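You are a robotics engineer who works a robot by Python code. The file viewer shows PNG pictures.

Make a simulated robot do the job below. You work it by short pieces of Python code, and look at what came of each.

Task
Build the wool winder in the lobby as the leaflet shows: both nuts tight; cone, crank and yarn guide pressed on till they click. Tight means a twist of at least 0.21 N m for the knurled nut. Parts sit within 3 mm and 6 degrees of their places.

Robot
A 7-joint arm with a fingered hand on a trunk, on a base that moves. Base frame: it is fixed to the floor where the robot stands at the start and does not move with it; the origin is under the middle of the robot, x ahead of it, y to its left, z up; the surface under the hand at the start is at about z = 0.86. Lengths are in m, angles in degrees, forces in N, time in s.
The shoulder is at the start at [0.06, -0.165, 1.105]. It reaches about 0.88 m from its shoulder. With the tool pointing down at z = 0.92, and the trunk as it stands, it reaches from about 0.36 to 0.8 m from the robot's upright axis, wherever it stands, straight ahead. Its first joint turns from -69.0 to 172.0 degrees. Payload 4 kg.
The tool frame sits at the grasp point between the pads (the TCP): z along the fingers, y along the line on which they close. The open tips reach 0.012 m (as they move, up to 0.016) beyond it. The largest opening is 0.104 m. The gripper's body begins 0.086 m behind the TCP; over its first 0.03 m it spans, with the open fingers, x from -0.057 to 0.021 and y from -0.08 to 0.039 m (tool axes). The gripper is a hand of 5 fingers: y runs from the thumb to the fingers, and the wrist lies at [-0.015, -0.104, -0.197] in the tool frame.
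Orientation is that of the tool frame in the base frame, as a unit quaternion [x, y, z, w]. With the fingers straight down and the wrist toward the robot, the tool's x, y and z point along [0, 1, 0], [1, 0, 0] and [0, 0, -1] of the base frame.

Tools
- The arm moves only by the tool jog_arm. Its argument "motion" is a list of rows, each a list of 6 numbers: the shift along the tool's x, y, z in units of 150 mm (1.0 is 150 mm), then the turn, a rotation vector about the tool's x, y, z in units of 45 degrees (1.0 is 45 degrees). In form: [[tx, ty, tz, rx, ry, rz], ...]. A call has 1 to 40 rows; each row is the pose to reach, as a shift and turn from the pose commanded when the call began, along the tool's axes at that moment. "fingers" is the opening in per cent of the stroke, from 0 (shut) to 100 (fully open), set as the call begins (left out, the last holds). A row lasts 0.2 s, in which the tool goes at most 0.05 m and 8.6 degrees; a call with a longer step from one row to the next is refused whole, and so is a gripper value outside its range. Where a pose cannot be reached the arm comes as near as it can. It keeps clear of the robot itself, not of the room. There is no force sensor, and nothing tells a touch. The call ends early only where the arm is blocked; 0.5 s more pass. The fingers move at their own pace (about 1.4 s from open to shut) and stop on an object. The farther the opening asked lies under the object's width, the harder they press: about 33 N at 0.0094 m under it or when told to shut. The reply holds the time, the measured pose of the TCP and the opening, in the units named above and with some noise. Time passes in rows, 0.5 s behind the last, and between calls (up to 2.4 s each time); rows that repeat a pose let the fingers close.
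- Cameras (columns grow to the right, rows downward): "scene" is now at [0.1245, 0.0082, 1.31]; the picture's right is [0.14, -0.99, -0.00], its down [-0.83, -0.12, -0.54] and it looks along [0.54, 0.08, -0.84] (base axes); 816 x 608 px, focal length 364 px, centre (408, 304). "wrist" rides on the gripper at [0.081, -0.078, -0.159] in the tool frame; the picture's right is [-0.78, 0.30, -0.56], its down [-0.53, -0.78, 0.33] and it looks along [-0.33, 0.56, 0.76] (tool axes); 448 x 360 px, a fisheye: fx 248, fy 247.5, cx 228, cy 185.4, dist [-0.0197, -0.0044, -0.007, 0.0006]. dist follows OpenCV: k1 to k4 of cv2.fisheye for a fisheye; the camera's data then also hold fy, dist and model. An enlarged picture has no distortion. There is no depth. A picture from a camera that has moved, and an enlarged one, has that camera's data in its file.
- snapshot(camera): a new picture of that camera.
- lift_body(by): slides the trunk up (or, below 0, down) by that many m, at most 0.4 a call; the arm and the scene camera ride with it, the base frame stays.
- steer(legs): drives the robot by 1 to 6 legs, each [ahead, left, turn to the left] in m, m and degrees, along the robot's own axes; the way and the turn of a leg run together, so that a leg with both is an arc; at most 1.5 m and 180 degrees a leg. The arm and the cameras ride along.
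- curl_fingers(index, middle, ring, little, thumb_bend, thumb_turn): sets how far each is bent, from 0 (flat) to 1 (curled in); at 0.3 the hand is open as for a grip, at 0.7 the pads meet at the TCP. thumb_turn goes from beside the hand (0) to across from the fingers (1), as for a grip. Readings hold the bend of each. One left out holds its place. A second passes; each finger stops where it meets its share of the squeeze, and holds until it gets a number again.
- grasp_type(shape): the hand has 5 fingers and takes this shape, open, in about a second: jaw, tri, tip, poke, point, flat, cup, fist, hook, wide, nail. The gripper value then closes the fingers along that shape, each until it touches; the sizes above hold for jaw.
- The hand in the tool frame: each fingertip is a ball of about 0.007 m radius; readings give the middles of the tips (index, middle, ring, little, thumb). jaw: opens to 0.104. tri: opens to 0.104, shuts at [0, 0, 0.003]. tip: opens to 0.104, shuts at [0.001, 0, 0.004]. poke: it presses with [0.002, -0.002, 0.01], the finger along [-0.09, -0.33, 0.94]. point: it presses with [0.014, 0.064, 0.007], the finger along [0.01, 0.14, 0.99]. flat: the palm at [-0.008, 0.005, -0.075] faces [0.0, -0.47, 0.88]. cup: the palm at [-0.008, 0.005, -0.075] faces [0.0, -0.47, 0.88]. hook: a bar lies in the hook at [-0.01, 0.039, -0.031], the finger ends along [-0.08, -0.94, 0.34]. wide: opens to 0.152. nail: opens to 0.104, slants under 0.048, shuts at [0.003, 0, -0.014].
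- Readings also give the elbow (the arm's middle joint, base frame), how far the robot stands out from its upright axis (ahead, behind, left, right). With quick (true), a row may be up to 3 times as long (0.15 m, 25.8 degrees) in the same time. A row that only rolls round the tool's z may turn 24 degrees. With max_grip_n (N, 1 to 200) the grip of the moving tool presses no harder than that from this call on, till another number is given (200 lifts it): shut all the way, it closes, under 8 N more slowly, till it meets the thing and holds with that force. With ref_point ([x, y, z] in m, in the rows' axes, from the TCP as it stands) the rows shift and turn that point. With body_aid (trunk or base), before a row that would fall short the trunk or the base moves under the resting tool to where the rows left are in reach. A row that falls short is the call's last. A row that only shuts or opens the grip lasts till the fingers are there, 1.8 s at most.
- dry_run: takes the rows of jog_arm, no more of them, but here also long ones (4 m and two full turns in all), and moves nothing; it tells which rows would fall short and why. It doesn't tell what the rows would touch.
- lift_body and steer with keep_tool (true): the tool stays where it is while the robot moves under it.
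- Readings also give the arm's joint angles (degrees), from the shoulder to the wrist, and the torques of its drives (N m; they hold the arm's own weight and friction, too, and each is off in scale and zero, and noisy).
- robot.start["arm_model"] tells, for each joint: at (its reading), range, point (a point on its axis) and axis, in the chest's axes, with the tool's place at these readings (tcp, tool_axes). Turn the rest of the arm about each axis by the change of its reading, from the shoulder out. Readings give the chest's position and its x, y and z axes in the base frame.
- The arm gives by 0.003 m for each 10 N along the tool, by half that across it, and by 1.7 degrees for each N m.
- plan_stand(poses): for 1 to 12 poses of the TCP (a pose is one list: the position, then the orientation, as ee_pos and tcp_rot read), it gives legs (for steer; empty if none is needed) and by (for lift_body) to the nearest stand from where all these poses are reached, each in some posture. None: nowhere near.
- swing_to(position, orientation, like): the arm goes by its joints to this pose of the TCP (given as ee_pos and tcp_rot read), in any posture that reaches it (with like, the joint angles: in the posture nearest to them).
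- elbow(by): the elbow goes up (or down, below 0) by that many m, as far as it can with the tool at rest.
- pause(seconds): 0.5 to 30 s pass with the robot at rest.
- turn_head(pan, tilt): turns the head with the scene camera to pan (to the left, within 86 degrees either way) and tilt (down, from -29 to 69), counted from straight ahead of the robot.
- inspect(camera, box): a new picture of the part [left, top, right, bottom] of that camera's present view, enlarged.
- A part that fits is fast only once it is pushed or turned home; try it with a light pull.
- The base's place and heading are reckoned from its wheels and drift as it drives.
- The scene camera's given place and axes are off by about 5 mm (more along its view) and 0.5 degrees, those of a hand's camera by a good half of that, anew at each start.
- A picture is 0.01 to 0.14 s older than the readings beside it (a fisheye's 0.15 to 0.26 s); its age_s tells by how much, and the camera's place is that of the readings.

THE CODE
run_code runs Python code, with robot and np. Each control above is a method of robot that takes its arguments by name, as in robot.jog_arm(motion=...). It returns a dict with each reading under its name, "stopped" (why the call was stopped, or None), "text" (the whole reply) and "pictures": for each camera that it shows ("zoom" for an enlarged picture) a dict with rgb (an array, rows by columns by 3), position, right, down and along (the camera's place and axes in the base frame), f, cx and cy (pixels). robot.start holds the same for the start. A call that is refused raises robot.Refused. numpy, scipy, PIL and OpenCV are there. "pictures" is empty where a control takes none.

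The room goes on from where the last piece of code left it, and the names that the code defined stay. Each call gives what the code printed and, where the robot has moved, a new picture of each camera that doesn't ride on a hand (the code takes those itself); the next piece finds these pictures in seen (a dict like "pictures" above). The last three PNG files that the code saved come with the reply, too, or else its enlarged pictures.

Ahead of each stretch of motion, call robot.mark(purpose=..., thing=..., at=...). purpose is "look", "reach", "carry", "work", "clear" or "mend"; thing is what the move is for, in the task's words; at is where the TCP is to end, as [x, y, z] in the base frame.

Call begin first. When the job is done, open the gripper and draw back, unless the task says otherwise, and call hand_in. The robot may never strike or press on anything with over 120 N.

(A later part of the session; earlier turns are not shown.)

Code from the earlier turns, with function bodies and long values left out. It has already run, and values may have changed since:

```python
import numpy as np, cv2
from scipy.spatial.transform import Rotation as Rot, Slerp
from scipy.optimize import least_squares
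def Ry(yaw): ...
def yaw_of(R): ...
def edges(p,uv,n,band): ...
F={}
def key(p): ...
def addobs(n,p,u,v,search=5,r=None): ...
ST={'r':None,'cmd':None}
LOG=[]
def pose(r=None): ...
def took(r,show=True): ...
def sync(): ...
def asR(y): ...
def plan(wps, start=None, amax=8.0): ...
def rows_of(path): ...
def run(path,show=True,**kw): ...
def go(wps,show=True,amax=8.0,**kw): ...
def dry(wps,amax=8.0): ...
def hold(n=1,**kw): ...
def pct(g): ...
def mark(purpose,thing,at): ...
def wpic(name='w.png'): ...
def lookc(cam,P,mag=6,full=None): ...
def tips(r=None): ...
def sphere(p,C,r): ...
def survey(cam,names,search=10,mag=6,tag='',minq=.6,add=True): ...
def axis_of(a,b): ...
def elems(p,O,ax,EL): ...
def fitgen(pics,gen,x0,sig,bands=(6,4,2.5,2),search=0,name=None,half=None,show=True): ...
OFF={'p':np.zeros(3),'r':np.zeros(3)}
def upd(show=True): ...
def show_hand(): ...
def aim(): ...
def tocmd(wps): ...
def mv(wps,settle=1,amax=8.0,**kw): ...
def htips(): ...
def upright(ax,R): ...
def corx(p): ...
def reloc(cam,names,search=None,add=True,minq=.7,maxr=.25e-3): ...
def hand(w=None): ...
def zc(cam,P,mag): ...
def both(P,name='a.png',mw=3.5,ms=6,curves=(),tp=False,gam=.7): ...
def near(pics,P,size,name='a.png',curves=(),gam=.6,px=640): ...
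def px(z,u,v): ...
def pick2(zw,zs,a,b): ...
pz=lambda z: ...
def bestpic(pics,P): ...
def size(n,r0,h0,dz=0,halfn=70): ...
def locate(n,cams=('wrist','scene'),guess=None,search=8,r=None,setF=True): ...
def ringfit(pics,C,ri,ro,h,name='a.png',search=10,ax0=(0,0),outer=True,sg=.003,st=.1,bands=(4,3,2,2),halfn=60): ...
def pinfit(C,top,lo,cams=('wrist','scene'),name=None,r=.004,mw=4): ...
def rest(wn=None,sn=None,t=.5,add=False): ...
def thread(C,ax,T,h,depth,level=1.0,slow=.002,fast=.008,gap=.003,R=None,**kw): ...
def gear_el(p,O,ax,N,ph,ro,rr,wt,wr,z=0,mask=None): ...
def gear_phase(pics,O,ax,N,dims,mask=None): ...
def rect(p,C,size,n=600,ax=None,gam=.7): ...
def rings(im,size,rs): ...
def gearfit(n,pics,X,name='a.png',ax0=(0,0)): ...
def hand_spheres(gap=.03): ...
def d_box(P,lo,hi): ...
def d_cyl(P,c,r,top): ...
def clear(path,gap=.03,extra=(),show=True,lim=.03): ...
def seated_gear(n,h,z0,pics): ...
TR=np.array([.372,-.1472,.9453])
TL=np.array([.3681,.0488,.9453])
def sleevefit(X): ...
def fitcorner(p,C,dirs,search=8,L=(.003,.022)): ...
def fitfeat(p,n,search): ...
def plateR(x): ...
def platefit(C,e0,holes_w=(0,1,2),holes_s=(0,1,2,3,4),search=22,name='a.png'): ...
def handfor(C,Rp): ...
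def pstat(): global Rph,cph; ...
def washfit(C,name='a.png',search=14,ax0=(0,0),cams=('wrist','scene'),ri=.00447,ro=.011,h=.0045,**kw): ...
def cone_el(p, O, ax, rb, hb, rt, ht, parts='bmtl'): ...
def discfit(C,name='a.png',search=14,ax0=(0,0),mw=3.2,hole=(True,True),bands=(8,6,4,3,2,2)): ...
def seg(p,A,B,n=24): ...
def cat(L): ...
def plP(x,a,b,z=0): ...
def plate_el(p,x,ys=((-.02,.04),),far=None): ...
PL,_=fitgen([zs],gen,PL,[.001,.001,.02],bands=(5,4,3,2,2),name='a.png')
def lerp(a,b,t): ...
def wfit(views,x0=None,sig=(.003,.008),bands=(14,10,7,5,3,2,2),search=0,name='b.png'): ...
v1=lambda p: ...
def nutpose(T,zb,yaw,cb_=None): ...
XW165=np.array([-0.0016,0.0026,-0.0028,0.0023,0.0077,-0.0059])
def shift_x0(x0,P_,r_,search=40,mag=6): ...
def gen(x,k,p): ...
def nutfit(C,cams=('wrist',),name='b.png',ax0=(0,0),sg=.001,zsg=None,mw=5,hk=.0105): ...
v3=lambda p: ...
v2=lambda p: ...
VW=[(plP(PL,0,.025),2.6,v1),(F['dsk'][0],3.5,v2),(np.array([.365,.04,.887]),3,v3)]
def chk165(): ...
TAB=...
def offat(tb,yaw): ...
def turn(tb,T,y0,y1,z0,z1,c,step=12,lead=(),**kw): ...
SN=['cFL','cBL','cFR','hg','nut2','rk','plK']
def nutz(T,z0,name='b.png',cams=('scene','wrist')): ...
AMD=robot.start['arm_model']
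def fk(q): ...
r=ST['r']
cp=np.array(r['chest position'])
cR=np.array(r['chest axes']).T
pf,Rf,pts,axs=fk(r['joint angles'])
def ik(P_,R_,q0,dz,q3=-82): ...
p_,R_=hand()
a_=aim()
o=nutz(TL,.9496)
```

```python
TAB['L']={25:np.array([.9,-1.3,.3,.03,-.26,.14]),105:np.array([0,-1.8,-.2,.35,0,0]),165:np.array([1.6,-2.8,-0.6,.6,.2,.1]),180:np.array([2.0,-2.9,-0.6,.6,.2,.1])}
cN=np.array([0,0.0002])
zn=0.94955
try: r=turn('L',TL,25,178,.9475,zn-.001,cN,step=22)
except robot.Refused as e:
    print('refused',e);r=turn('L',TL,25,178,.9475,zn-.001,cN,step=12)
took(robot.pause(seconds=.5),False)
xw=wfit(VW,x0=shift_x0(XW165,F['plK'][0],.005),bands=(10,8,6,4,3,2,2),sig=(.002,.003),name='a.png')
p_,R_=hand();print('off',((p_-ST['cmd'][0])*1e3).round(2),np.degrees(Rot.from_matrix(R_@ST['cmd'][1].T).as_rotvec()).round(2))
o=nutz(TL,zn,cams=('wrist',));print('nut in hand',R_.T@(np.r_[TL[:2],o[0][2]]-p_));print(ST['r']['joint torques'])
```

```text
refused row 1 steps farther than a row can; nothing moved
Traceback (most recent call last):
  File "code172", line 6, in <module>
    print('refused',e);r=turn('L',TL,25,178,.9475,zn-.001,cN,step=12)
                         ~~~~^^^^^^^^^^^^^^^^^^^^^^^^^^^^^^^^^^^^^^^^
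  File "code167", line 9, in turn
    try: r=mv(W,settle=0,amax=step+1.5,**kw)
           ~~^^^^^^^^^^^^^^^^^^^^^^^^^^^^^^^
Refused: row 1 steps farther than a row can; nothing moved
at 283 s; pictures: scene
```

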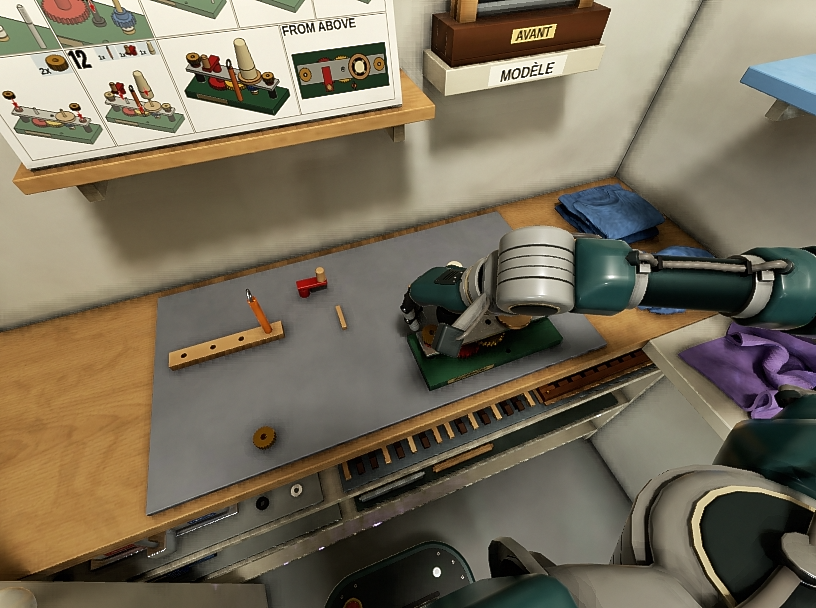

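```python
def turn(tb,T,y0,y1,z0,z1,c,step=12,fade=3,lead=0,tail=0,**kw):
    n=max(1,int(np.ceil(abs(y1-y0)/step)));W=[]
    def pose(y,z):
        op,orr=offat(tb,y);R=Ry(y);return np.r_[T[:2],z]-R@np.r_[c[:2],0]-op,Rot.from_rotvec(-orr).as_matrix()@R
    pc,Rc=ST['cmd'];P0,R0=pose(y0,z0);dp=pc-P0;dr=Rot.from_matrix(Rc@R0.T).as_rotvec()
    for i,(y,z) in enumerate(zip(np.linspace(y0,y1,n+1)[1:],np.linspace(z0,z1,n+1)[1:])):
        k=max(0,1-(i+1)/min(fade,n));P_,R=pose(y,z);W.append((P_+k*dp,Rot.from_rotvec(k*dr).as_matrix()@R))
    W=[(pc,Rc)]*lead+W+[W[-1]]*tail
    rows=[[*(Rc.T@(P_-pc)/.15),*(np.degrees(rv)/45)] for (P_,R),rv in zip(W,unwrap([Rot.from_matrix(Rc.T@R).as_rotvec() for _,R in W]))]
    r=robot.jog_arm(motion=[[float(v) for v in row] for row in rows],**kw)
    ST['cmd']=W[-1];took(r);OFF['p'],OFF['r']=offat(tb,y1);return r
def unwrap(L):
    out=[]
    for v in L:
        if out and np.linalg.norm(v)>1e-6:
            alt=v-2*np.pi*v/np.linalg.norm(v)
            if np.linalg.norm(alt-out[-1])<np.linalg.norm(v-out[-1]): v=alt
        out.append(v)
    return out
import io,dis
def dd(fn):
    f=globals()[fn];s=io.StringIO();dis.dis(f,file=s);out=[]
    for l in s.getvalue().splitlines():
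        if '(' in l: out.append(l[l.index('(')+1:l.rindex(')')])
    print(fn,' '.join(out)[:1500])
dd('took');dd('mv');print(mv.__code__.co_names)
for n in mv.__code__.co_names:
    if n in globals() and callable(globals()[n]) and hasattr(globals()[n],'__code__') and n not in('plan',): dd(n)
```

```text
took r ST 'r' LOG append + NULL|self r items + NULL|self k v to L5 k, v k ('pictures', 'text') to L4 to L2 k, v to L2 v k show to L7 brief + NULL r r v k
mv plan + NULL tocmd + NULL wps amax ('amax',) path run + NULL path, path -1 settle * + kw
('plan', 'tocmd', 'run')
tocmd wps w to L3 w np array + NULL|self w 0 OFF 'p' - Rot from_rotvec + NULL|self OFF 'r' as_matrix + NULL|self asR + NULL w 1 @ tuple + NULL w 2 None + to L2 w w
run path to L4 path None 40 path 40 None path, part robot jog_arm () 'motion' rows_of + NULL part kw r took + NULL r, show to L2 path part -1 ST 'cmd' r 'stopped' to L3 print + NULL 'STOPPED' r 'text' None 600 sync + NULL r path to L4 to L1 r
at 283 s; pictures: none, as the robot has not moved
```

```python
def turn(tb,T,y0,y1,z0,z1,c,step=12,fade=3,lead=0,tail=0,**kw):
    n=max(1,int(np.ceil(abs(y1-y0)/step)));W=[]
    def pose(y,z):
        op,orr=offat(tb,y);R=Ry(y);return np.r_[T[:2],z]-R@np.r_[c[:2],0]-op,Rot.from_rotvec(-orr).as_matrix()@R
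    pc,Rc=ST['cmd'];P0,R0=pose(y0,z0);dp=pc-P0;dr=Rot.from_matrix(Rc@R0.T).as_rotvec()
    for i,(y,z) in enumerate(zip(np.linspace(y0,y1,n+1)[1:],np.linspace(z0,z1,n+1)[1:])):
        k=max(0,1-(i+1)/min(fade,n));P_,R=pose(y,z);W.append((P_+k*dp,Rot.from_rotvec(k*dr).as_matrix()@R))
    r=run([(pc,Rc)]*lead+W+[W[-1]]*tail,**kw);OFF['p'],OFF['r']=offat(tb,y1);return r
try: r=turn('L',TL,25,178,.9475,zn-.001,cN,step=22)
except robot.Refused as e:
    print('refused',e);r=turn('L',TL,25,178,.9475,zn-.001,cN,step=13,fade=6)
def chk178(zn):
    took(robot.pause(seconds=.5),False)
    xw=wfit(VW,x0=shift_x0(XW165,F['plK'][0],.005),bands=(10,8,6,4,3,2,2),sig=(.002,.003),name='a.png')
    p_,R_=hand();print('off',((p_-ST['cmd'][0])*1e3).round(2),np.degrees(Rot.from_matrix(R_@ST['cmd'][1].T).as_rotvec()).round(2))
    o=nutz(TL,zn,cams=('wrist',));print('nut in hand',R_.T@(np.r_[TL[:2],o[0][2]]-p_));print(ST['r']['joint torques'])
chk178(zn)
```

```text
t 285.2 pos [0.3681, 0.0505, 0.9491] yaw 178.1 tilt 0.47 gap 0.0411 stop None 
   q [81.9, 48.6, -87.0, 105.6, 116.1, -107.1, -116.3] elbow [0.2756, -0.1933, 1.1598] chest [-0.0184, 0.2122, 1.1909]
fit [-0.0032  0.0035 -0.0012  0.0029  0.0082 -0.0053] sd [0.32 0.24 0.14 0.97 1.56 0.88] q [np.float64(0.95), np.float64(0.97), np.float64(0.96)]
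[0.3679 0.05   0.9491] [0.3683 0.0488 0.9486]
off [ 1.57 -1.66 -0.03] [0.61 0.43 0.21]
wrist nut z 0.94912 dxy [-0.14 -0.17] phase 1.18
nut in hand [ 0.0012 -0.0002  0.    ]
[13.19, 0.46, 6.51, 0.66, 0.39, -0.41, 0.07]
at 286 s; pictures: scene, a.png, b.png
```

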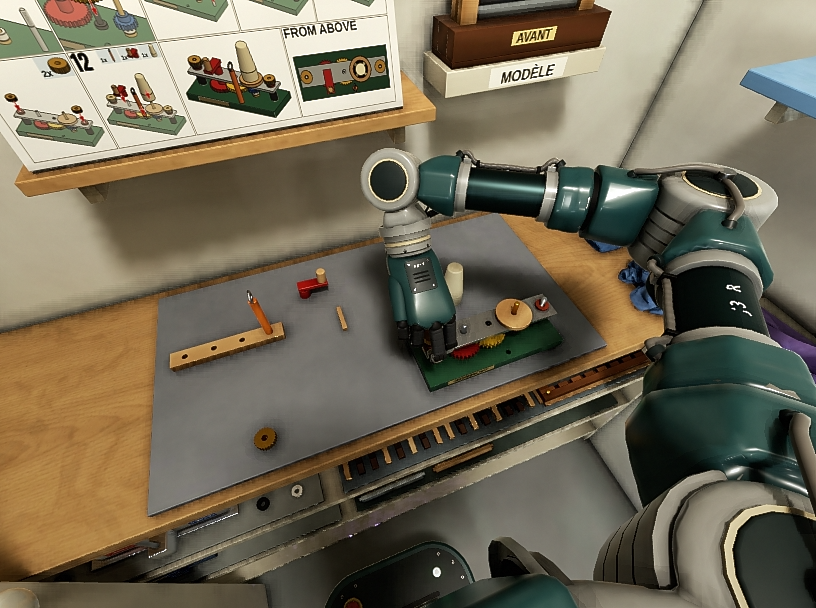

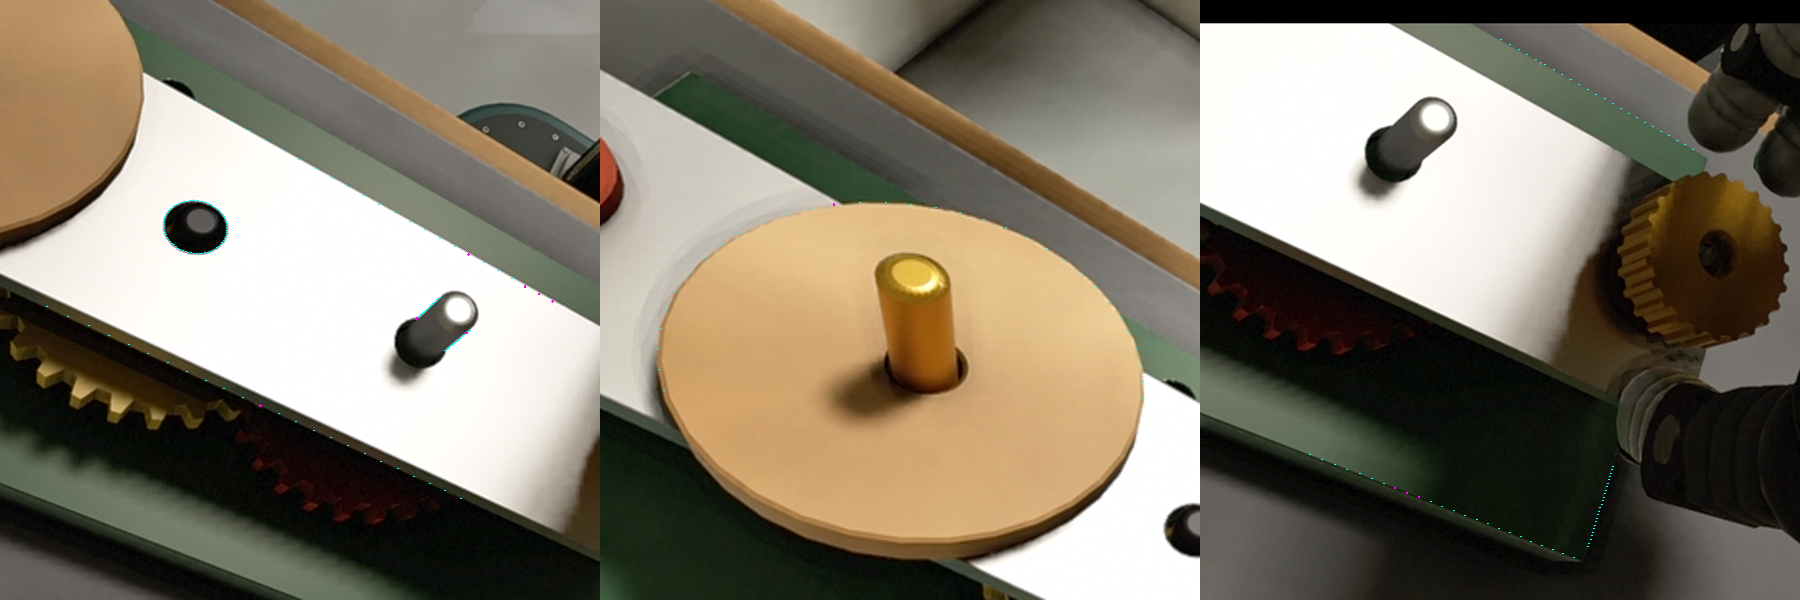

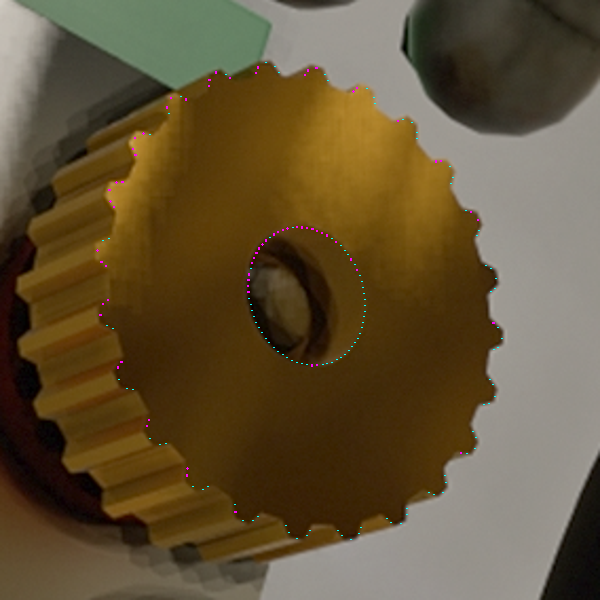

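```python
TAB['L'][180]=np.array([1.6,-1.9,-.1,.6,.4,.2]);TAB['L'][165]=np.array([1.5,-2.3,-.3,.6,.3,.15])
PITCH=.00125
def scz(T,z0,name=None):
    import contextlib,io
    with contextlib.redirect_stdout(io.StringIO()) as f:
        reloc('scene',['nut2','rk','cFL','cFR','hg','plK'] if 'nut2' in SN else SN,add=False);o=nutz(T,z0,cams=('scene',),name=name)
    return o[0],f.getvalue().splitlines()[0]
HIST=[]
def stroke(tb,T,zn,y0,y1,grip=12,step=15.4,name=None,dz=-.001):
    d=PITCH*(y0-y1)/360
    r=turn(tb,T,y0,y1,zn+dz,zn+dz-d,cN,step=step,lead=1,fingers=0,max_grip_n=grip,show=False)
    x_,s=scz(T,zn-d,name);HIST.append((tb,x_[2],np.degrees(x_[3])%15))
    print('t',r['t'],'nut z %.5f phase %.1f'%HIST[-1][1:],'pos',r['ee_pos'],'gap',r['finger_gap'],'tq',r['joint torques'],r['stopped']);print('   ',s);return x_[2]
def back(tb,T,zn,y0,y1,gap=.041,dz=-.001):
    r=turn(tb,T,y0,y1,zn+dz,zn+dz,cN,step=22,lead=1,fingers=pct(gap),show=False);print('  back t',r['t'],r['ee_pos'],r['finger_gap'],r['stopped']);return r
mark('work','knurled nut',[TL[0],TL[1],0.948])
zn=stroke('L',TL,zn,178,25,name='b.png');print(ST['r']['fingertips'])
```

```text
t 289.1 nut z 0.94895 phase 11.3 pos [0.3688, 0.0469, 0.9474] gap 0.0183 tq [4.22, -0.77, 4.52, 2.72, 0.24, 1.02, 0.29] None
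    scene reloc [ 0.  -0.  -0.   0.   0.2  0.1] {'nut2': 0.02, 'rk': 0.02, 'hg': 0.04, 'plK': 0.06}
[[0.0079, 0.0176, 0.0036], [-0.0094, 0.0146, 0.0032], [-0.0248, -0.005, -0.0647], [-0.0368, -0.0062, -0.0711], [-0.0006, -0.019, 0.0029]]
at 289 s; pictures: scene, b.png
```

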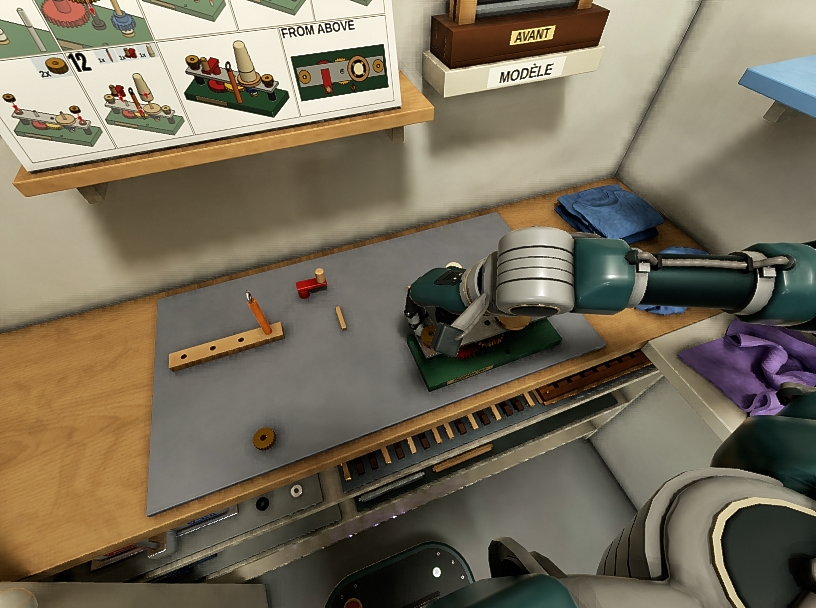

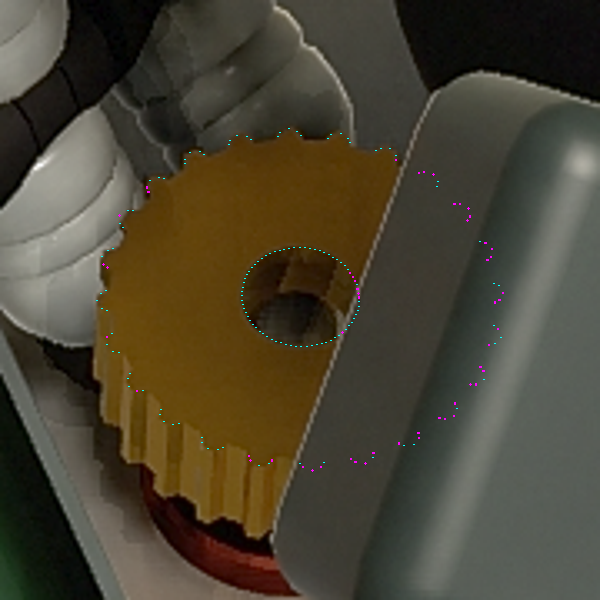

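```python
def turn(tb,T,y0,y1,z0,z1,c,step=12,fade=3,lead=0,tail=0,**kw):
    n=max(1,int(np.ceil(abs(y1-y0)/step+1)));W=[]
    v=np.ones(n)
    if n>2: v[0]=v[-1]=.5
    s=np.cumsum(v)/v.sum()
    def pose(y,z):
        op,orr=offat(tb,y);R=Ry(y);return np.r_[T[:2],z]-R@np.r_[c[:2],0]-op,Rot.from_rotvec(-orr).as_matrix()@R
    pc,Rc=ST['cmd'];P0,R0=pose(y0,z0);dp=pc-P0;dr=Rot.from_matrix(Rc@R0.T).as_rotvec()
    for i,t in enumerate(s):
        k=max(0,1-(i+1)/min(fade,n));P_,R=pose(y0+(y1-y0)*t,z0+(z1-z0)*t);W.append((P_+k*dp,Rot.from_rotvec(k*dr).as_matrix()@R))
    r=run([(pc,Rc)]*lead+W+[W[-1]]*tail,**kw);OFF['p'],OFF['r']=offat(tb,y1);return r
TAB['L'][25]=np.array([.5,-.9,.3,.03,-.2,.1])
for i in range(4):
    r=back('L',TL,zn,25,178)
    if r['stopped']: break
    z_old=zn;zn=stroke('L',TL,zn,178,25,name='b.png')
    if ST['r']['stopped'] or not(.0003<z_old-zn<.0009): break
```

```text
back t 292.6 [0.367, 0.0495, 0.9479] 0.0406 None
t 296.1 nut z 0.94851 phase 13.0 pos [0.3675, 0.0476, 0.9473] gap 0.0188 tq [6.64, -0.26, 5.63, 1.45, -0.31, 0.69, 0.12] None
    scene reloc [-0.  -0.  -0.1  0.1  0.2  0. ] {'nut2': 0.03, 'rk': 0.02, 'cFL': 0.04, 'hg': 0.05, 'plK': 0.08}
  back t 299.5 [0.3672, 0.0492, 0.9466] 0.0414 None
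t 303.0 nut z 0.94805 phase 8.6 pos [0.3671, 0.049, 0.9455] gap 0.0184 tq [5.91, 1.48, 5.42, 0.86, -0.5, 0.21, 0.08] None
    scene reloc [-0.  -0.1 -0.2  0.1  0.3  0. ] {'nut2': 0.01, 'rk': 0.01, 'cFL': 0.03, 'cFR': 0.08, 'hg': 0.12, 'plK': 0.03}
  back t 306.4 [0.3646, 0.0501, 0.9461] 0.0388 None
t 310.0 nut z 0.94746 phase 11.0 pos [0.3678, 0.0488, 0.9462] gap 0.0174 tq [6.17, 1.06, 6.21, 0.34, -0.75, 0.07, 0.03] None
    scene reloc [-0.  -0.   0.  -0.   0.1 -0. ] {'nut2': 0.04, 'rk': 0.03, 'cFL': 0.03, 'hg': 0.05, 'plK': 0.03}
  back t 313.5 [0.3665, 0.0489, 0.9463] 0.0409 None
t 316.9 nut z 0.94710 phase 13.5 pos [0.3674, 0.0476, 0.9448] gap 0.019 tq [6.98, 0.41, 6.02, 0.6, -0.68, 0.34, -0.01] None
    scene reloc [ 0.1  0.  -0.1  0.1  0.1  0. ] {'nut2': 0.03, 'rk': 0.02, 'cFL': 0.02, 'hg': 0.06, 'plK': 0.08}
at 317 s; pictures: scene, b.png
```

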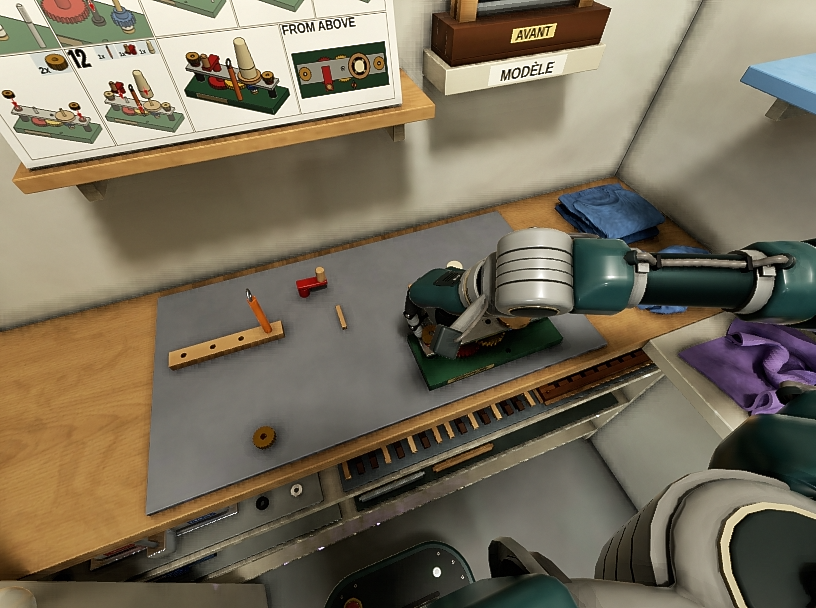

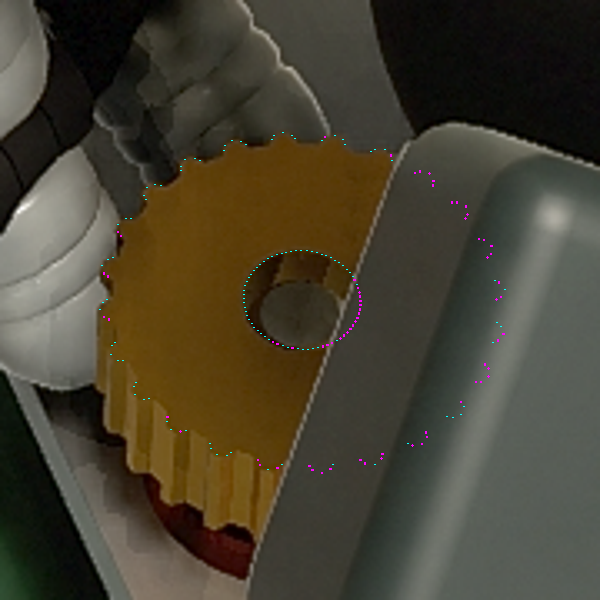

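```python
for i in range(4):
    r=back('L',TL,zn,25,178)
    if r['stopped']: break
    z_old=zn;zn=stroke('L',TL,zn,178,25,grip=10,name='b.png')
    if ST['r']['stopped'] or not(.00025<z_old-zn<.0009): break
both(TL-[0,0,.008],'a.png',mw=4.5,ms=6)
```

```text
back t 320.4 [0.3679, 0.0501, 0.9451] 0.0412 None
t 323.9 nut z 0.94652 phase 1.6 pos [0.368, 0.0484, 0.9453] gap 0.019 tq [5.75, 1.48, 5.72, 1.9, -0.18, 0.7, 0.13] None
    scene reloc [-0.  -0.  -0.1 -0.   0.2 -0. ] {'nut2': 0.0, 'rk': 0.01, 'cFL': 0.03, 'cFR': 0.05, 'hg': 0.08, 'plK': 0.02}
  back t 327.4 [0.3667, 0.0504, 0.9471] 0.0394 None
t 330.9 nut z 0.94597 phase 2.0 pos [0.3684, 0.0472, 0.9439] gap 0.0203 tq [6.32, 0.5, 5.65, 1.08, -0.22, 0.72, 0.08] None
    scene reloc [ 0.1  0.  -0.1  0.   0.1 -0.1] {'nut2': 0.02, 'rk': 0.01, 'hg': 0.04, 'plK': 0.05}
  back t 334.3 [0.3666, 0.0498, 0.9465] 0.0401 None
t 337.8 nut z 0.94546 phase 5.0 pos [0.3676, 0.0485, 0.9446] gap 0.0198 tq [6.29, 0.35, 5.06, 1.44, -0.12, 0.37, 0.04] None
    scene reloc [ 0.  -0.  -0.1  0.1  0.1 -0.1] {'nut2': 0.03, 'rk': 0.02, 'hg': 0.07, 'plK': 0.09}
  back t 341.2 [0.3657, 0.0498, 0.9444] 0.0408 None
t 344.6 nut z 0.94495 phase 5.0 pos [0.3683, 0.0489, 0.9428] gap 0.0209 tq [5.23, 1.46, 4.92, 0.43, -0.55, 0.37, 0.15] None
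    scene reloc [-0.1  0.  -0.1  0.   0.3 -0.1] {'nut2': 0.04, 'rk': 0.01, 'cFL': 0.04, 'cFR': 0.11, 'hg': 0.13, 'plK': 0.06}
at 345 s; pictures: scene, b.png, a.png
```

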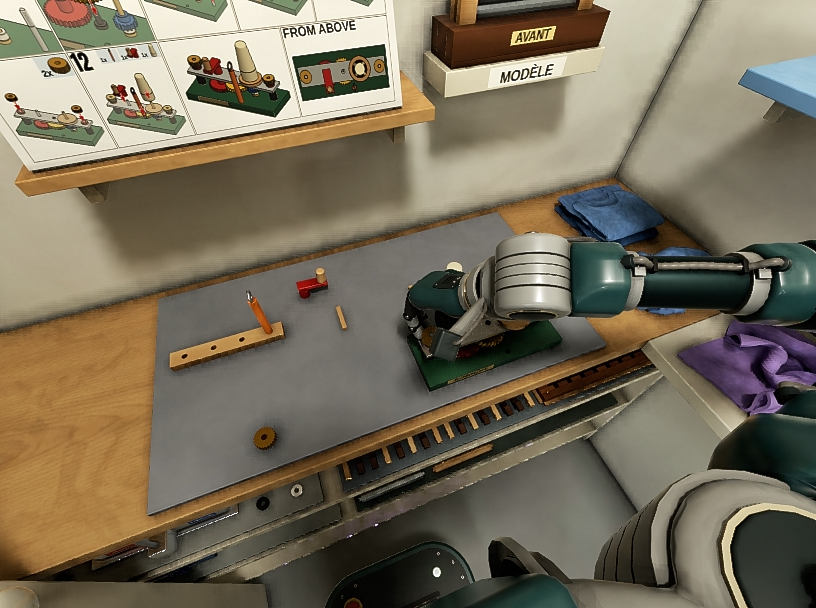

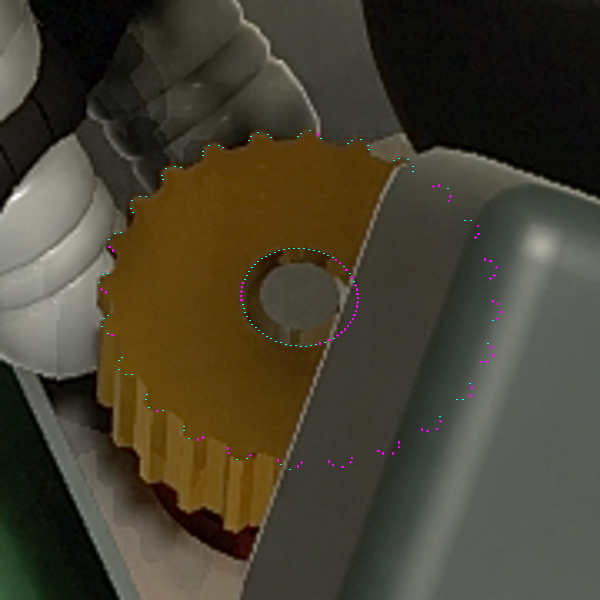

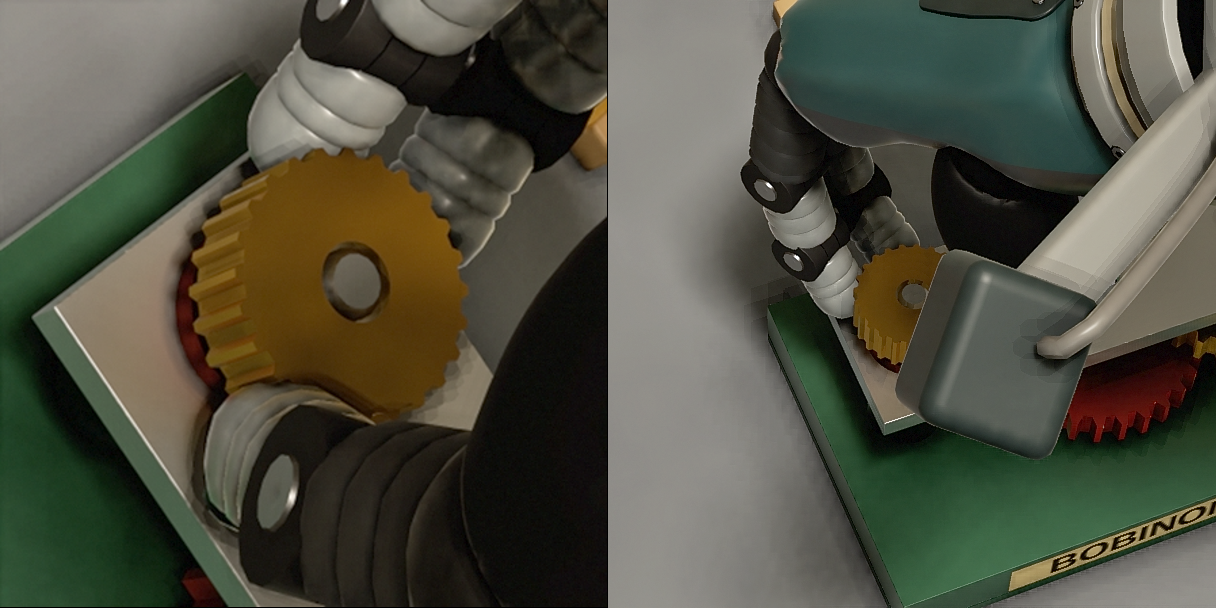

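```python
r=back('L',TL,zn,25,178)
z_old=zn;zn=stroke('L',TL,zn,178,103,grip=10,name='b.png',dz=-.0018);print(ST['r']['fingertips'])
```

```text
back t 348.1 [0.3667, 0.0479, 0.9435] 0.0417 None
t 351.1 nut z 0.94489 phase 12.0 pos [0.3671, 0.0496, 0.9415] gap 0.0195 tq [10.09, 0.13, 7.35, -0.32, 0.04, 0.8, 0.12] None
    scene reloc [ 0.  -0.1 -0.   0.   0.1 -0.2] {'nut2': 0.05, 'rk': 0.04, 'cFL': 0.05, 'cFR': 0.06, 'hg': 0.04, 'plK': 0.2}
[[0.009, 0.0158, 0.004], [-0.0092, 0.0161, 0.0046], [-0.0259, -0.0033, -0.0654], [-0.037, -0.0049, -0.0709], [-0.0028, -0.02, 0.0021]]
at 351 s; pictures: scene, b.png
```

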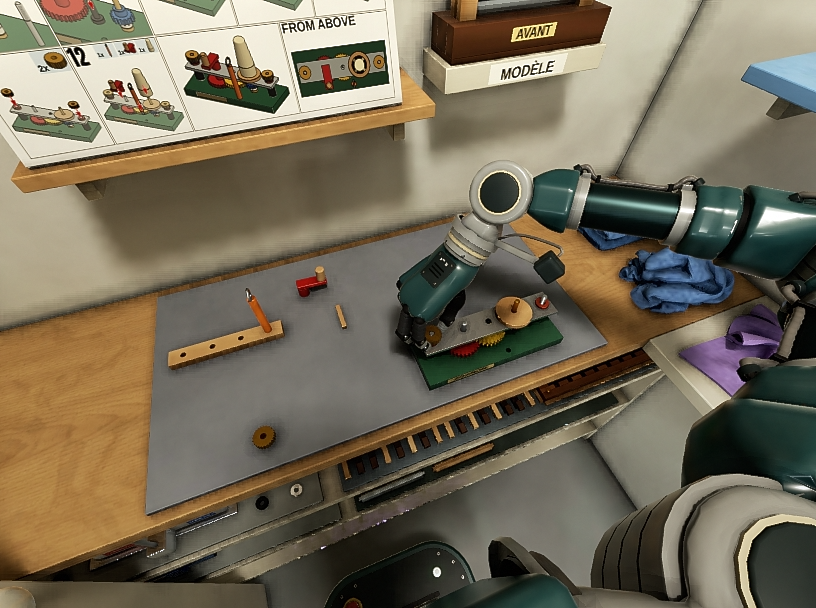

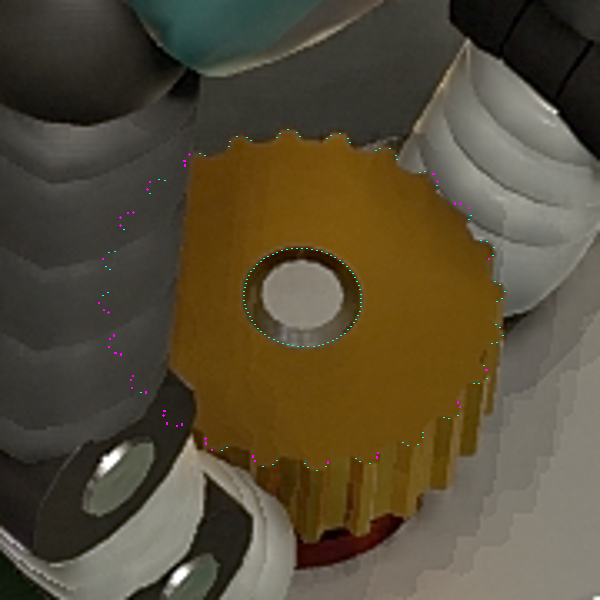

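```python
def plchk():
    zs=zc('scene',plP(PL,0,-0.02),4.5)
    def gen(x,k,p): return cat([plate_el(p,x,((-.018,.055),(-.11,-.075))),seg(p,plP(x,-.02,-.1139),plP(x,.02,-.1139))])
    P_,_=fitgen([zs],gen,PL,[.001,.001,.02],bands=(5,4,3,2,2),name=None,show=False);print('plate',P_[:2].round(5),np.degrees(P_[2]).round(2));return P_
plchk()
r=turn('L',TL,103,80.5,zn-.0018,zn-.0019,cN,step=7.5,show=False)
took(robot.pause(seconds=.5),False)
x_,s=scz(TL,zn,'b.png');print(x_[2],np.degrees(x_[3])%15,s);print(r['joint torques'],ST['r']['joint torques'],ST['r']['fingertips'],ST['r']['ee_pos'])
plchk()
```

```text
plate [ 0.3704 -0.0498] 0.67
0.9449721657354013 5.167771075744173 scene reloc [ 0.  -0.1 -0.1  0.   0.2 -0.2] {'nut2': 0.05, 'rk': 0.04, 'cFL': 0.1, 'cFR': 0.05, 'hg': 0.03, 'plK': 0.23}
[9.83, 1.2, 8.06, -2.6, -0.78, 1.39, -0.08] [9.66, 0.39, 7.94, -2.46, -1.01, 1.41, -0.08] [[0.0087, 0.0138, 0.0041], [-0.0095, 0.0179, 0.0035], [-0.0259, -0.0033, -0.0654], [-0.037, -0.0049, -0.0709], [0.0022, -0.0186, 0.0024]] [0.3634, 0.0493, 0.9425]
plate [ 0.3703 -0.0497] 0.57
at 353 s; pictures: scene, b.png
```

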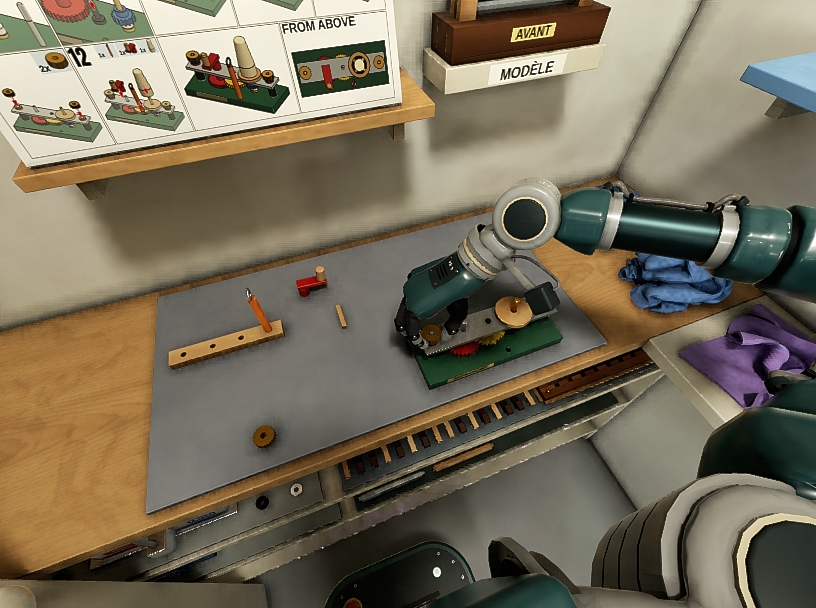

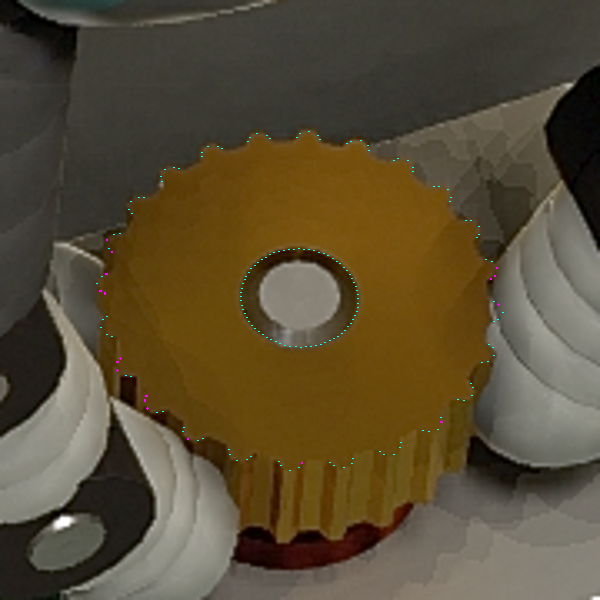

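```python
def wrench(rl,rf,P_):
    tl=np.mean([r['joint torques'] for r in rl],0);tf=np.mean([r['joint torques'] for r in rf],0);r=rl[-1]
    cp=np.array(r['chest position']);cR=np.array(r['chest axes']).T;_,_,pts,axs=fk(r['joint angles']);pts=cp+pts@cR.T;axs=axs@cR.T
    J=np.c_[np.cross(axs,P_-pts),axs];sg=np.array([.4,.4,.3,.3,.15,.15,.06])
    A=np.r_[J/sg[:,None],np.diag([1/30,1/30,1/30,1/.3,1/.3,1/2])];b=np.r_[(tl-tf)/sg,np.zeros(6)]
    w=np.linalg.lstsq(A,b,rcond=None)[0];sd=np.sqrt(np.diag(np.linalg.inv(A.T@A)))
    print('hand exerts F',w[:3].round(1),'M',w[3:].round(2),'sd',sd.round(2),'res',((J@w-(tl-tf))/sg).round(1));return w
rl=[LOG[-2],LOG[-1]]
r1=hold(1,fingers=pct(.036));took(robot.pause(seconds=.5),False);r2=ST['r']
wrench(rl,[r1,r2],np.r_[TL[:2],.94])
x_,s=scz(TL,.9449,'b.png');print(x_[2],np.degrees(x_[3])%15,s)
WN=['nut2','plK','hg','rk'];F['plK'][0][:2]=plchk()[:2]
reloc('wrist',WN,add=False);p_,R_=hand();print('off',((p_-ST['cmd'][0])*1e3).round(2),'nut in hand',R_.T@(np.r_[TL[:2],.9449]-p_),yaw_of(R_),r2['fingertips'])
```

```text
t 354.3 pos [0.3674, 0.0497, 0.9429] yaw 80.5 tilt 0.32 gap 0.0355 stop None 
   q [86.2, 76.8, -94.6, 124.4, 108.1, -54.0, -41.4] elbow [0.1354, -0.2765, 1.1764] chest [-0.0196, 0.2132, 1.1861]
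hand exerts F [ 7.1 -1.3 -1.1] M [ 0.02  0.12 -0.14] sd [1.03 0.9  0.89 0.21 0.22 0.15] res [-0.4  0.2  0.3  0.3 -0.2  0.1  0. ]
0.9450681982058232 6.177068362021041 scene reloc [-0.1 -0.1 -0.1  0.   0.2 -0.2] {'nut2': 0.04, 'rk': 0.05, 'cFL': 0.1, 'cFR': 0.03, 'hg': 0.04, 'plK': 0.19}
plate [ 0.3704 -0.0497] 0.59
wrist reloc [-0.5  0.8  1.  -0.1  0.4 -0.8] {'nut2': 0.07, 'plK': 0.02, 'rk': 0.06}
off [-0.47 -1.47 -0.71] nut in hand [-0.0006  0.0002 -0.0026] 80.52983979944614 [[0.0075, 0.0256, 0.0039], [-0.0089, 0.025, 0.0043], [-0.0242, -0.0064, -0.0557], [-0.0364, -0.0078, -0.064], [-0.0001, -0.026, 0.0027]]
at 355 s; pictures: scene, b.png
```

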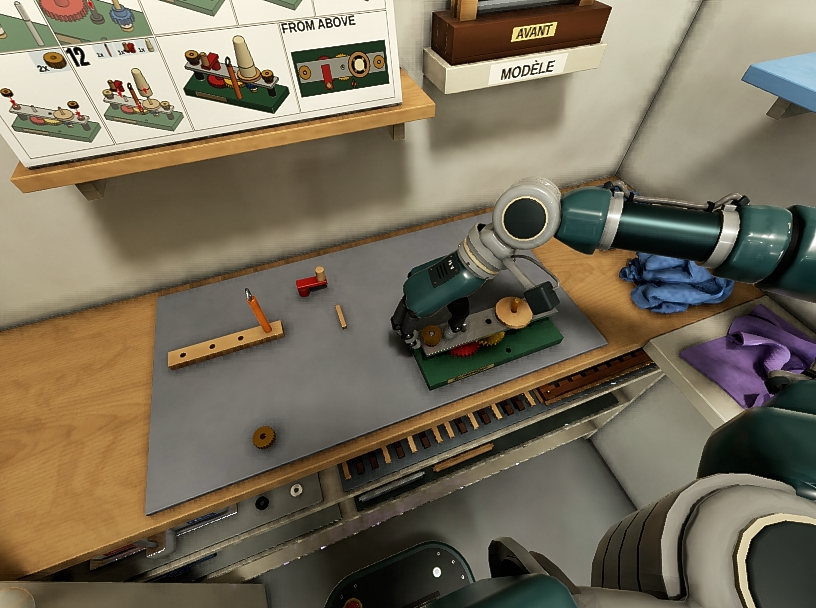

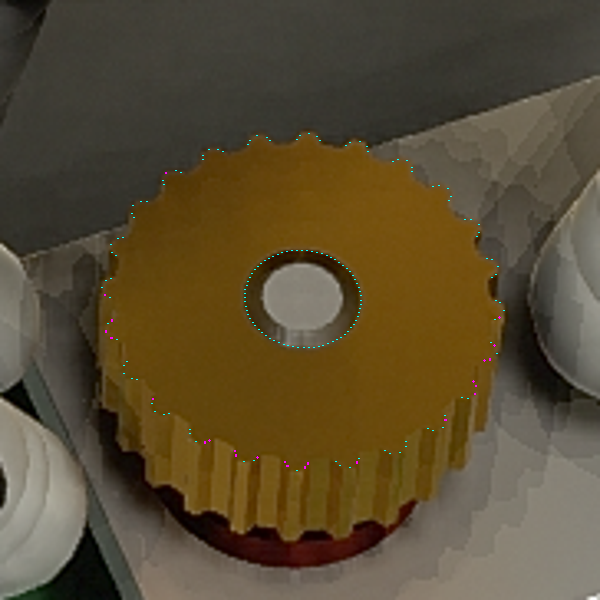

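```python
free=[r1,r2];ph0=6.2
def tstep(tb,T,y0,y1,z,lead=0,**kw):
    global ph0
    r=turn(tb,T,y0,y1,z,z,cN,step=6,lead=lead,show=False,**kw);took(robot.pause(seconds=.5),False);r2=ST['r']
    x_,s=scz(T,znT,'b.png');ph=np.degrees(x_[3])%15
    print('yaw',y1,'nut z %.5f phase %.1f turned %.1f'%(x_[2],ph,(ph0-ph+1.5)%15-1.5),'pos',r2['ee_pos'],'gap',r2['finger_gap'],[r2['fingertips'][i] for i in(0,1,4)],r['stopped']);print('   ',s);ph0=ph
    return [r,r2]
znT=.9449
mark('work','knurled nut',[TL[0],TL[1],0.942])
hold(1,fingers=0,max_grip_n=25,show=False)
rl=tstep('L',TL,80.5,68.5,.9410);wrench(rl,free,np.r_[TL[:2],.94])
```

```text
yaw 68.5 nut z 0.94497 phase 5.6 turned 0.6 pos [0.3675, 0.0482, 0.9407] gap 0.0188 [[0.0093, 0.016, 0.0032], [-0.0083, 0.0171, 0.0029], [-0.0025, -0.0181, 0.0015]] None
    scene reloc [ 0.  -0.  -0.1 -0.   0.3 -0.2] {'nut2': 0.03, 'rk': 0.02, 'cFL': 0.09, 'cFR': 0.05, 'hg': 0.06, 'plK': 0.05}
hand exerts F [ 3.2  0.2 -3.5] M [-0.   -0.08 -0.14] sd [1.04 0.95 0.96 0.22 0.22 0.16] res [ 0.7 -0.2 -0.5 -0.2  0.2 -0.1 -0. ]
at 357 s; pictures: scene, b.png
```

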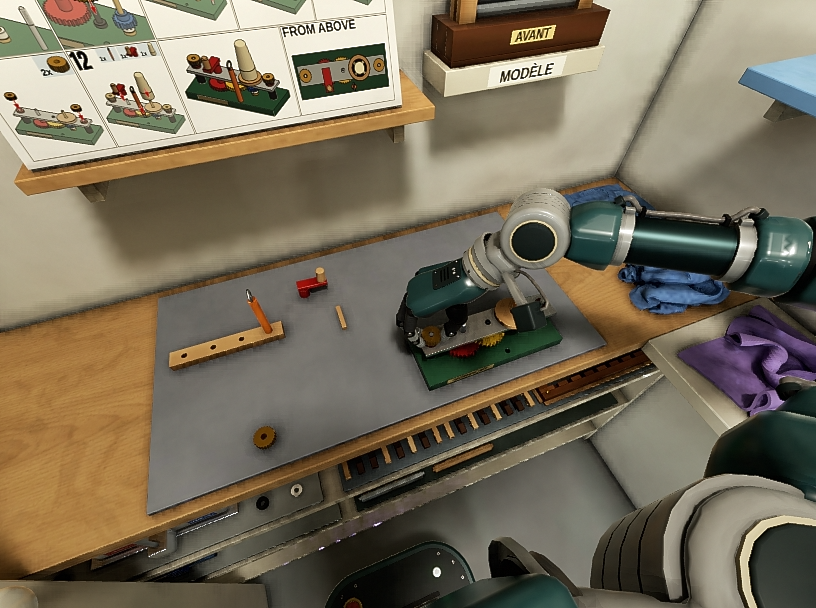

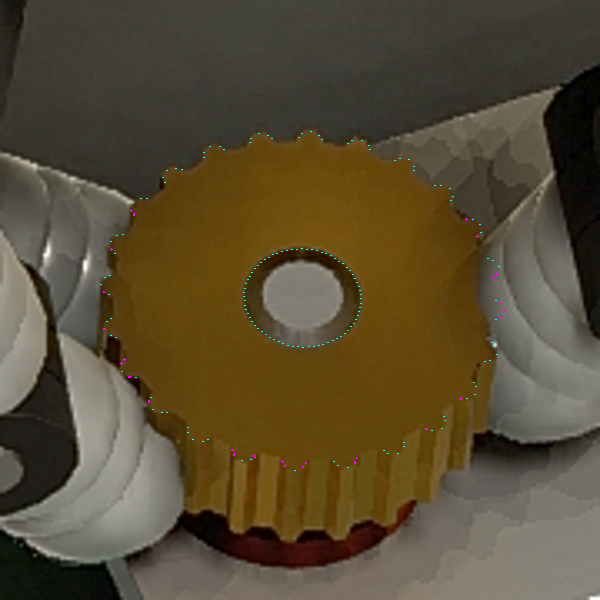

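```python
rl=tstep('L',TL,68.5,56.5,.9405);wrench(rl,free,np.r_[TL[:2],.94]);print(rl[1]['joint torques'],rl[1]['bend'])
both(TL-[0,0,.008],'a.png',mw=4.5,ms=6)
```

```text
yaw 56.5 nut z 0.94502 phase 13.3 turned 7.3 pos [0.3659, 0.0496, 0.9395] gap 0.0185 [[0.0093, 0.016, 0.0032], [-0.0085, 0.0156, 0.0032], [-0.0025, -0.0181, 0.0015]] None
    scene reloc [-0.1  0.  -0.2  0.2  0.4 -0.2] {'nut2': 0.03, 'rk': 0.04, 'cFL': 0.1, 'cFR': 0.14, 'hg': 0.08, 'plK': 0.04}
hand exerts F [ 4.   3.  -6.4] M [-0.08 -0.33 -0.55] sd [1.05 1.01 1.02 0.22 0.23 0.16] res [ 1.7 -0.5 -1.1 -0.8  0.9 -0.2 -0.1]
[6.95, -0.12, 6.37, -0.73, -0.47, 0.9, 0.19] [0.65, 0.63, 1.0, 1.0, 0.62, 1.0]
at 359 s; pictures: scene, b.png, a.png
```

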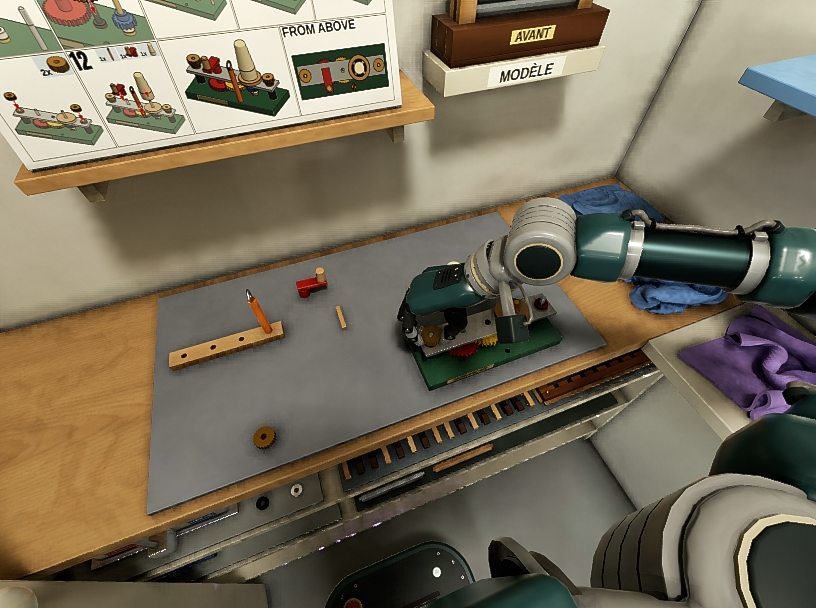

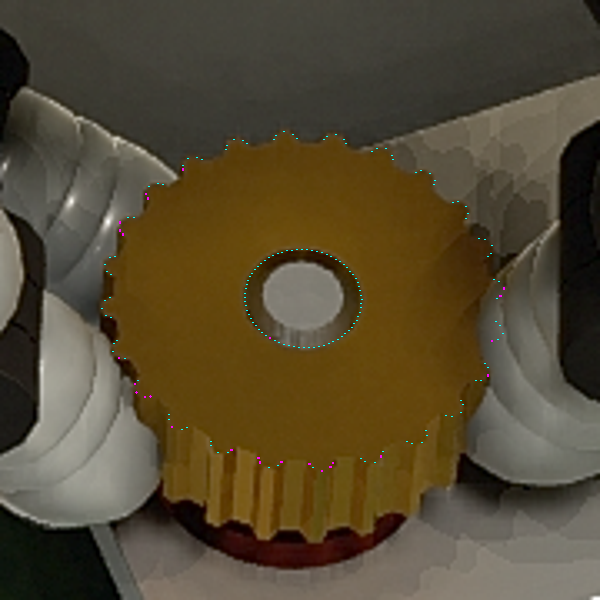

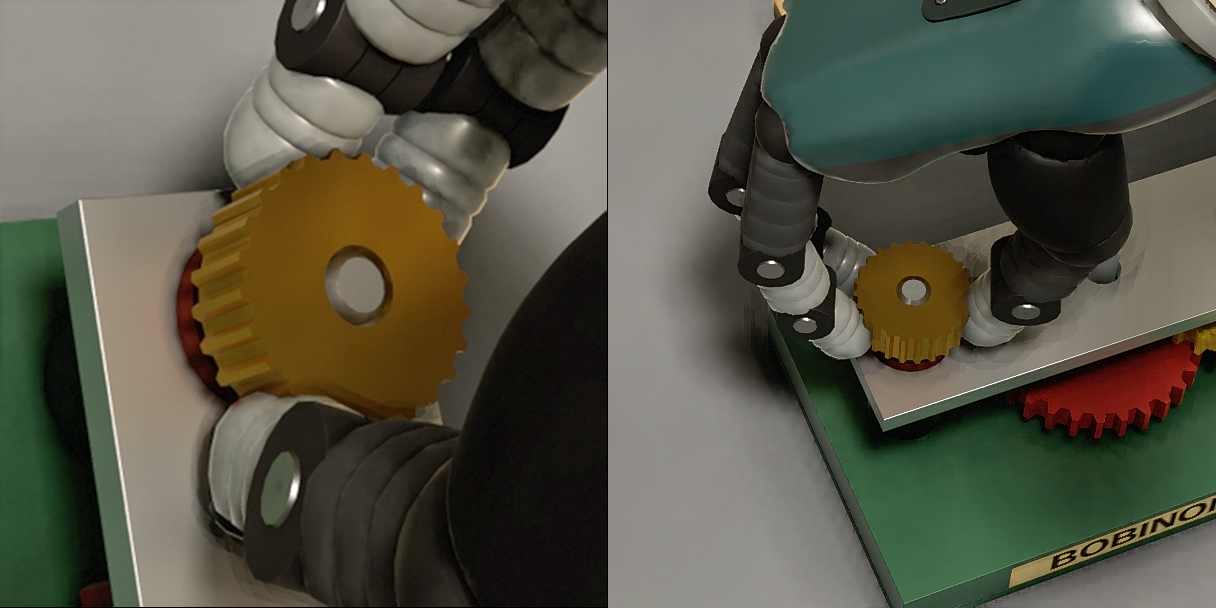

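```python
rl=tstep('L',TL,56.5,44.5,.9405);print(rl[0]['joint torques'],rl[1]['joint torques'])
WN=['nut2','plK','hg','rk'];reloc('wrist',WN,add=False);p_,R_=hand();print('nut in hand',R_.T@(np.r_[TL[:2],.9449]-p_),yaw_of(R_))
both(TL-[0,0,.008],'a.png',mw=4.5,ms=6)
```

```text
yaw 44.5 nut z 0.94486 phase 3.2 turned 10.1 pos [0.3671, 0.0483, 0.9396] gap 0.0181 [[0.0097, 0.0148, 0.0029], [-0.01, 0.0162, 0.003], [-0.0015, -0.0182, 0.0015]] None
    scene reloc [ 0.   0.   0.1 -0.  -0.  -0.1] {'nut2': 0.05, 'rk': 0.03, 'cFL': 0.14, 'hg': 0.11}
[5.96, 0.8, 5.78, 0.14, -0.45, 0.62, 0.41] [5.2, -0.56, 5.2, 0.01, -0.2, 0.61, 0.36]
wrist reloc [-0.3  1.1 -0.8  0.3 -0.7 -1.7] {'nut2': 0.05, 'plK': 0.03, 'rk': 0.06}
nut in hand [-0.0005  0.0006 -0.0042] 45.20451527212734
at 361 s; pictures: scene, b.png, a.png
```

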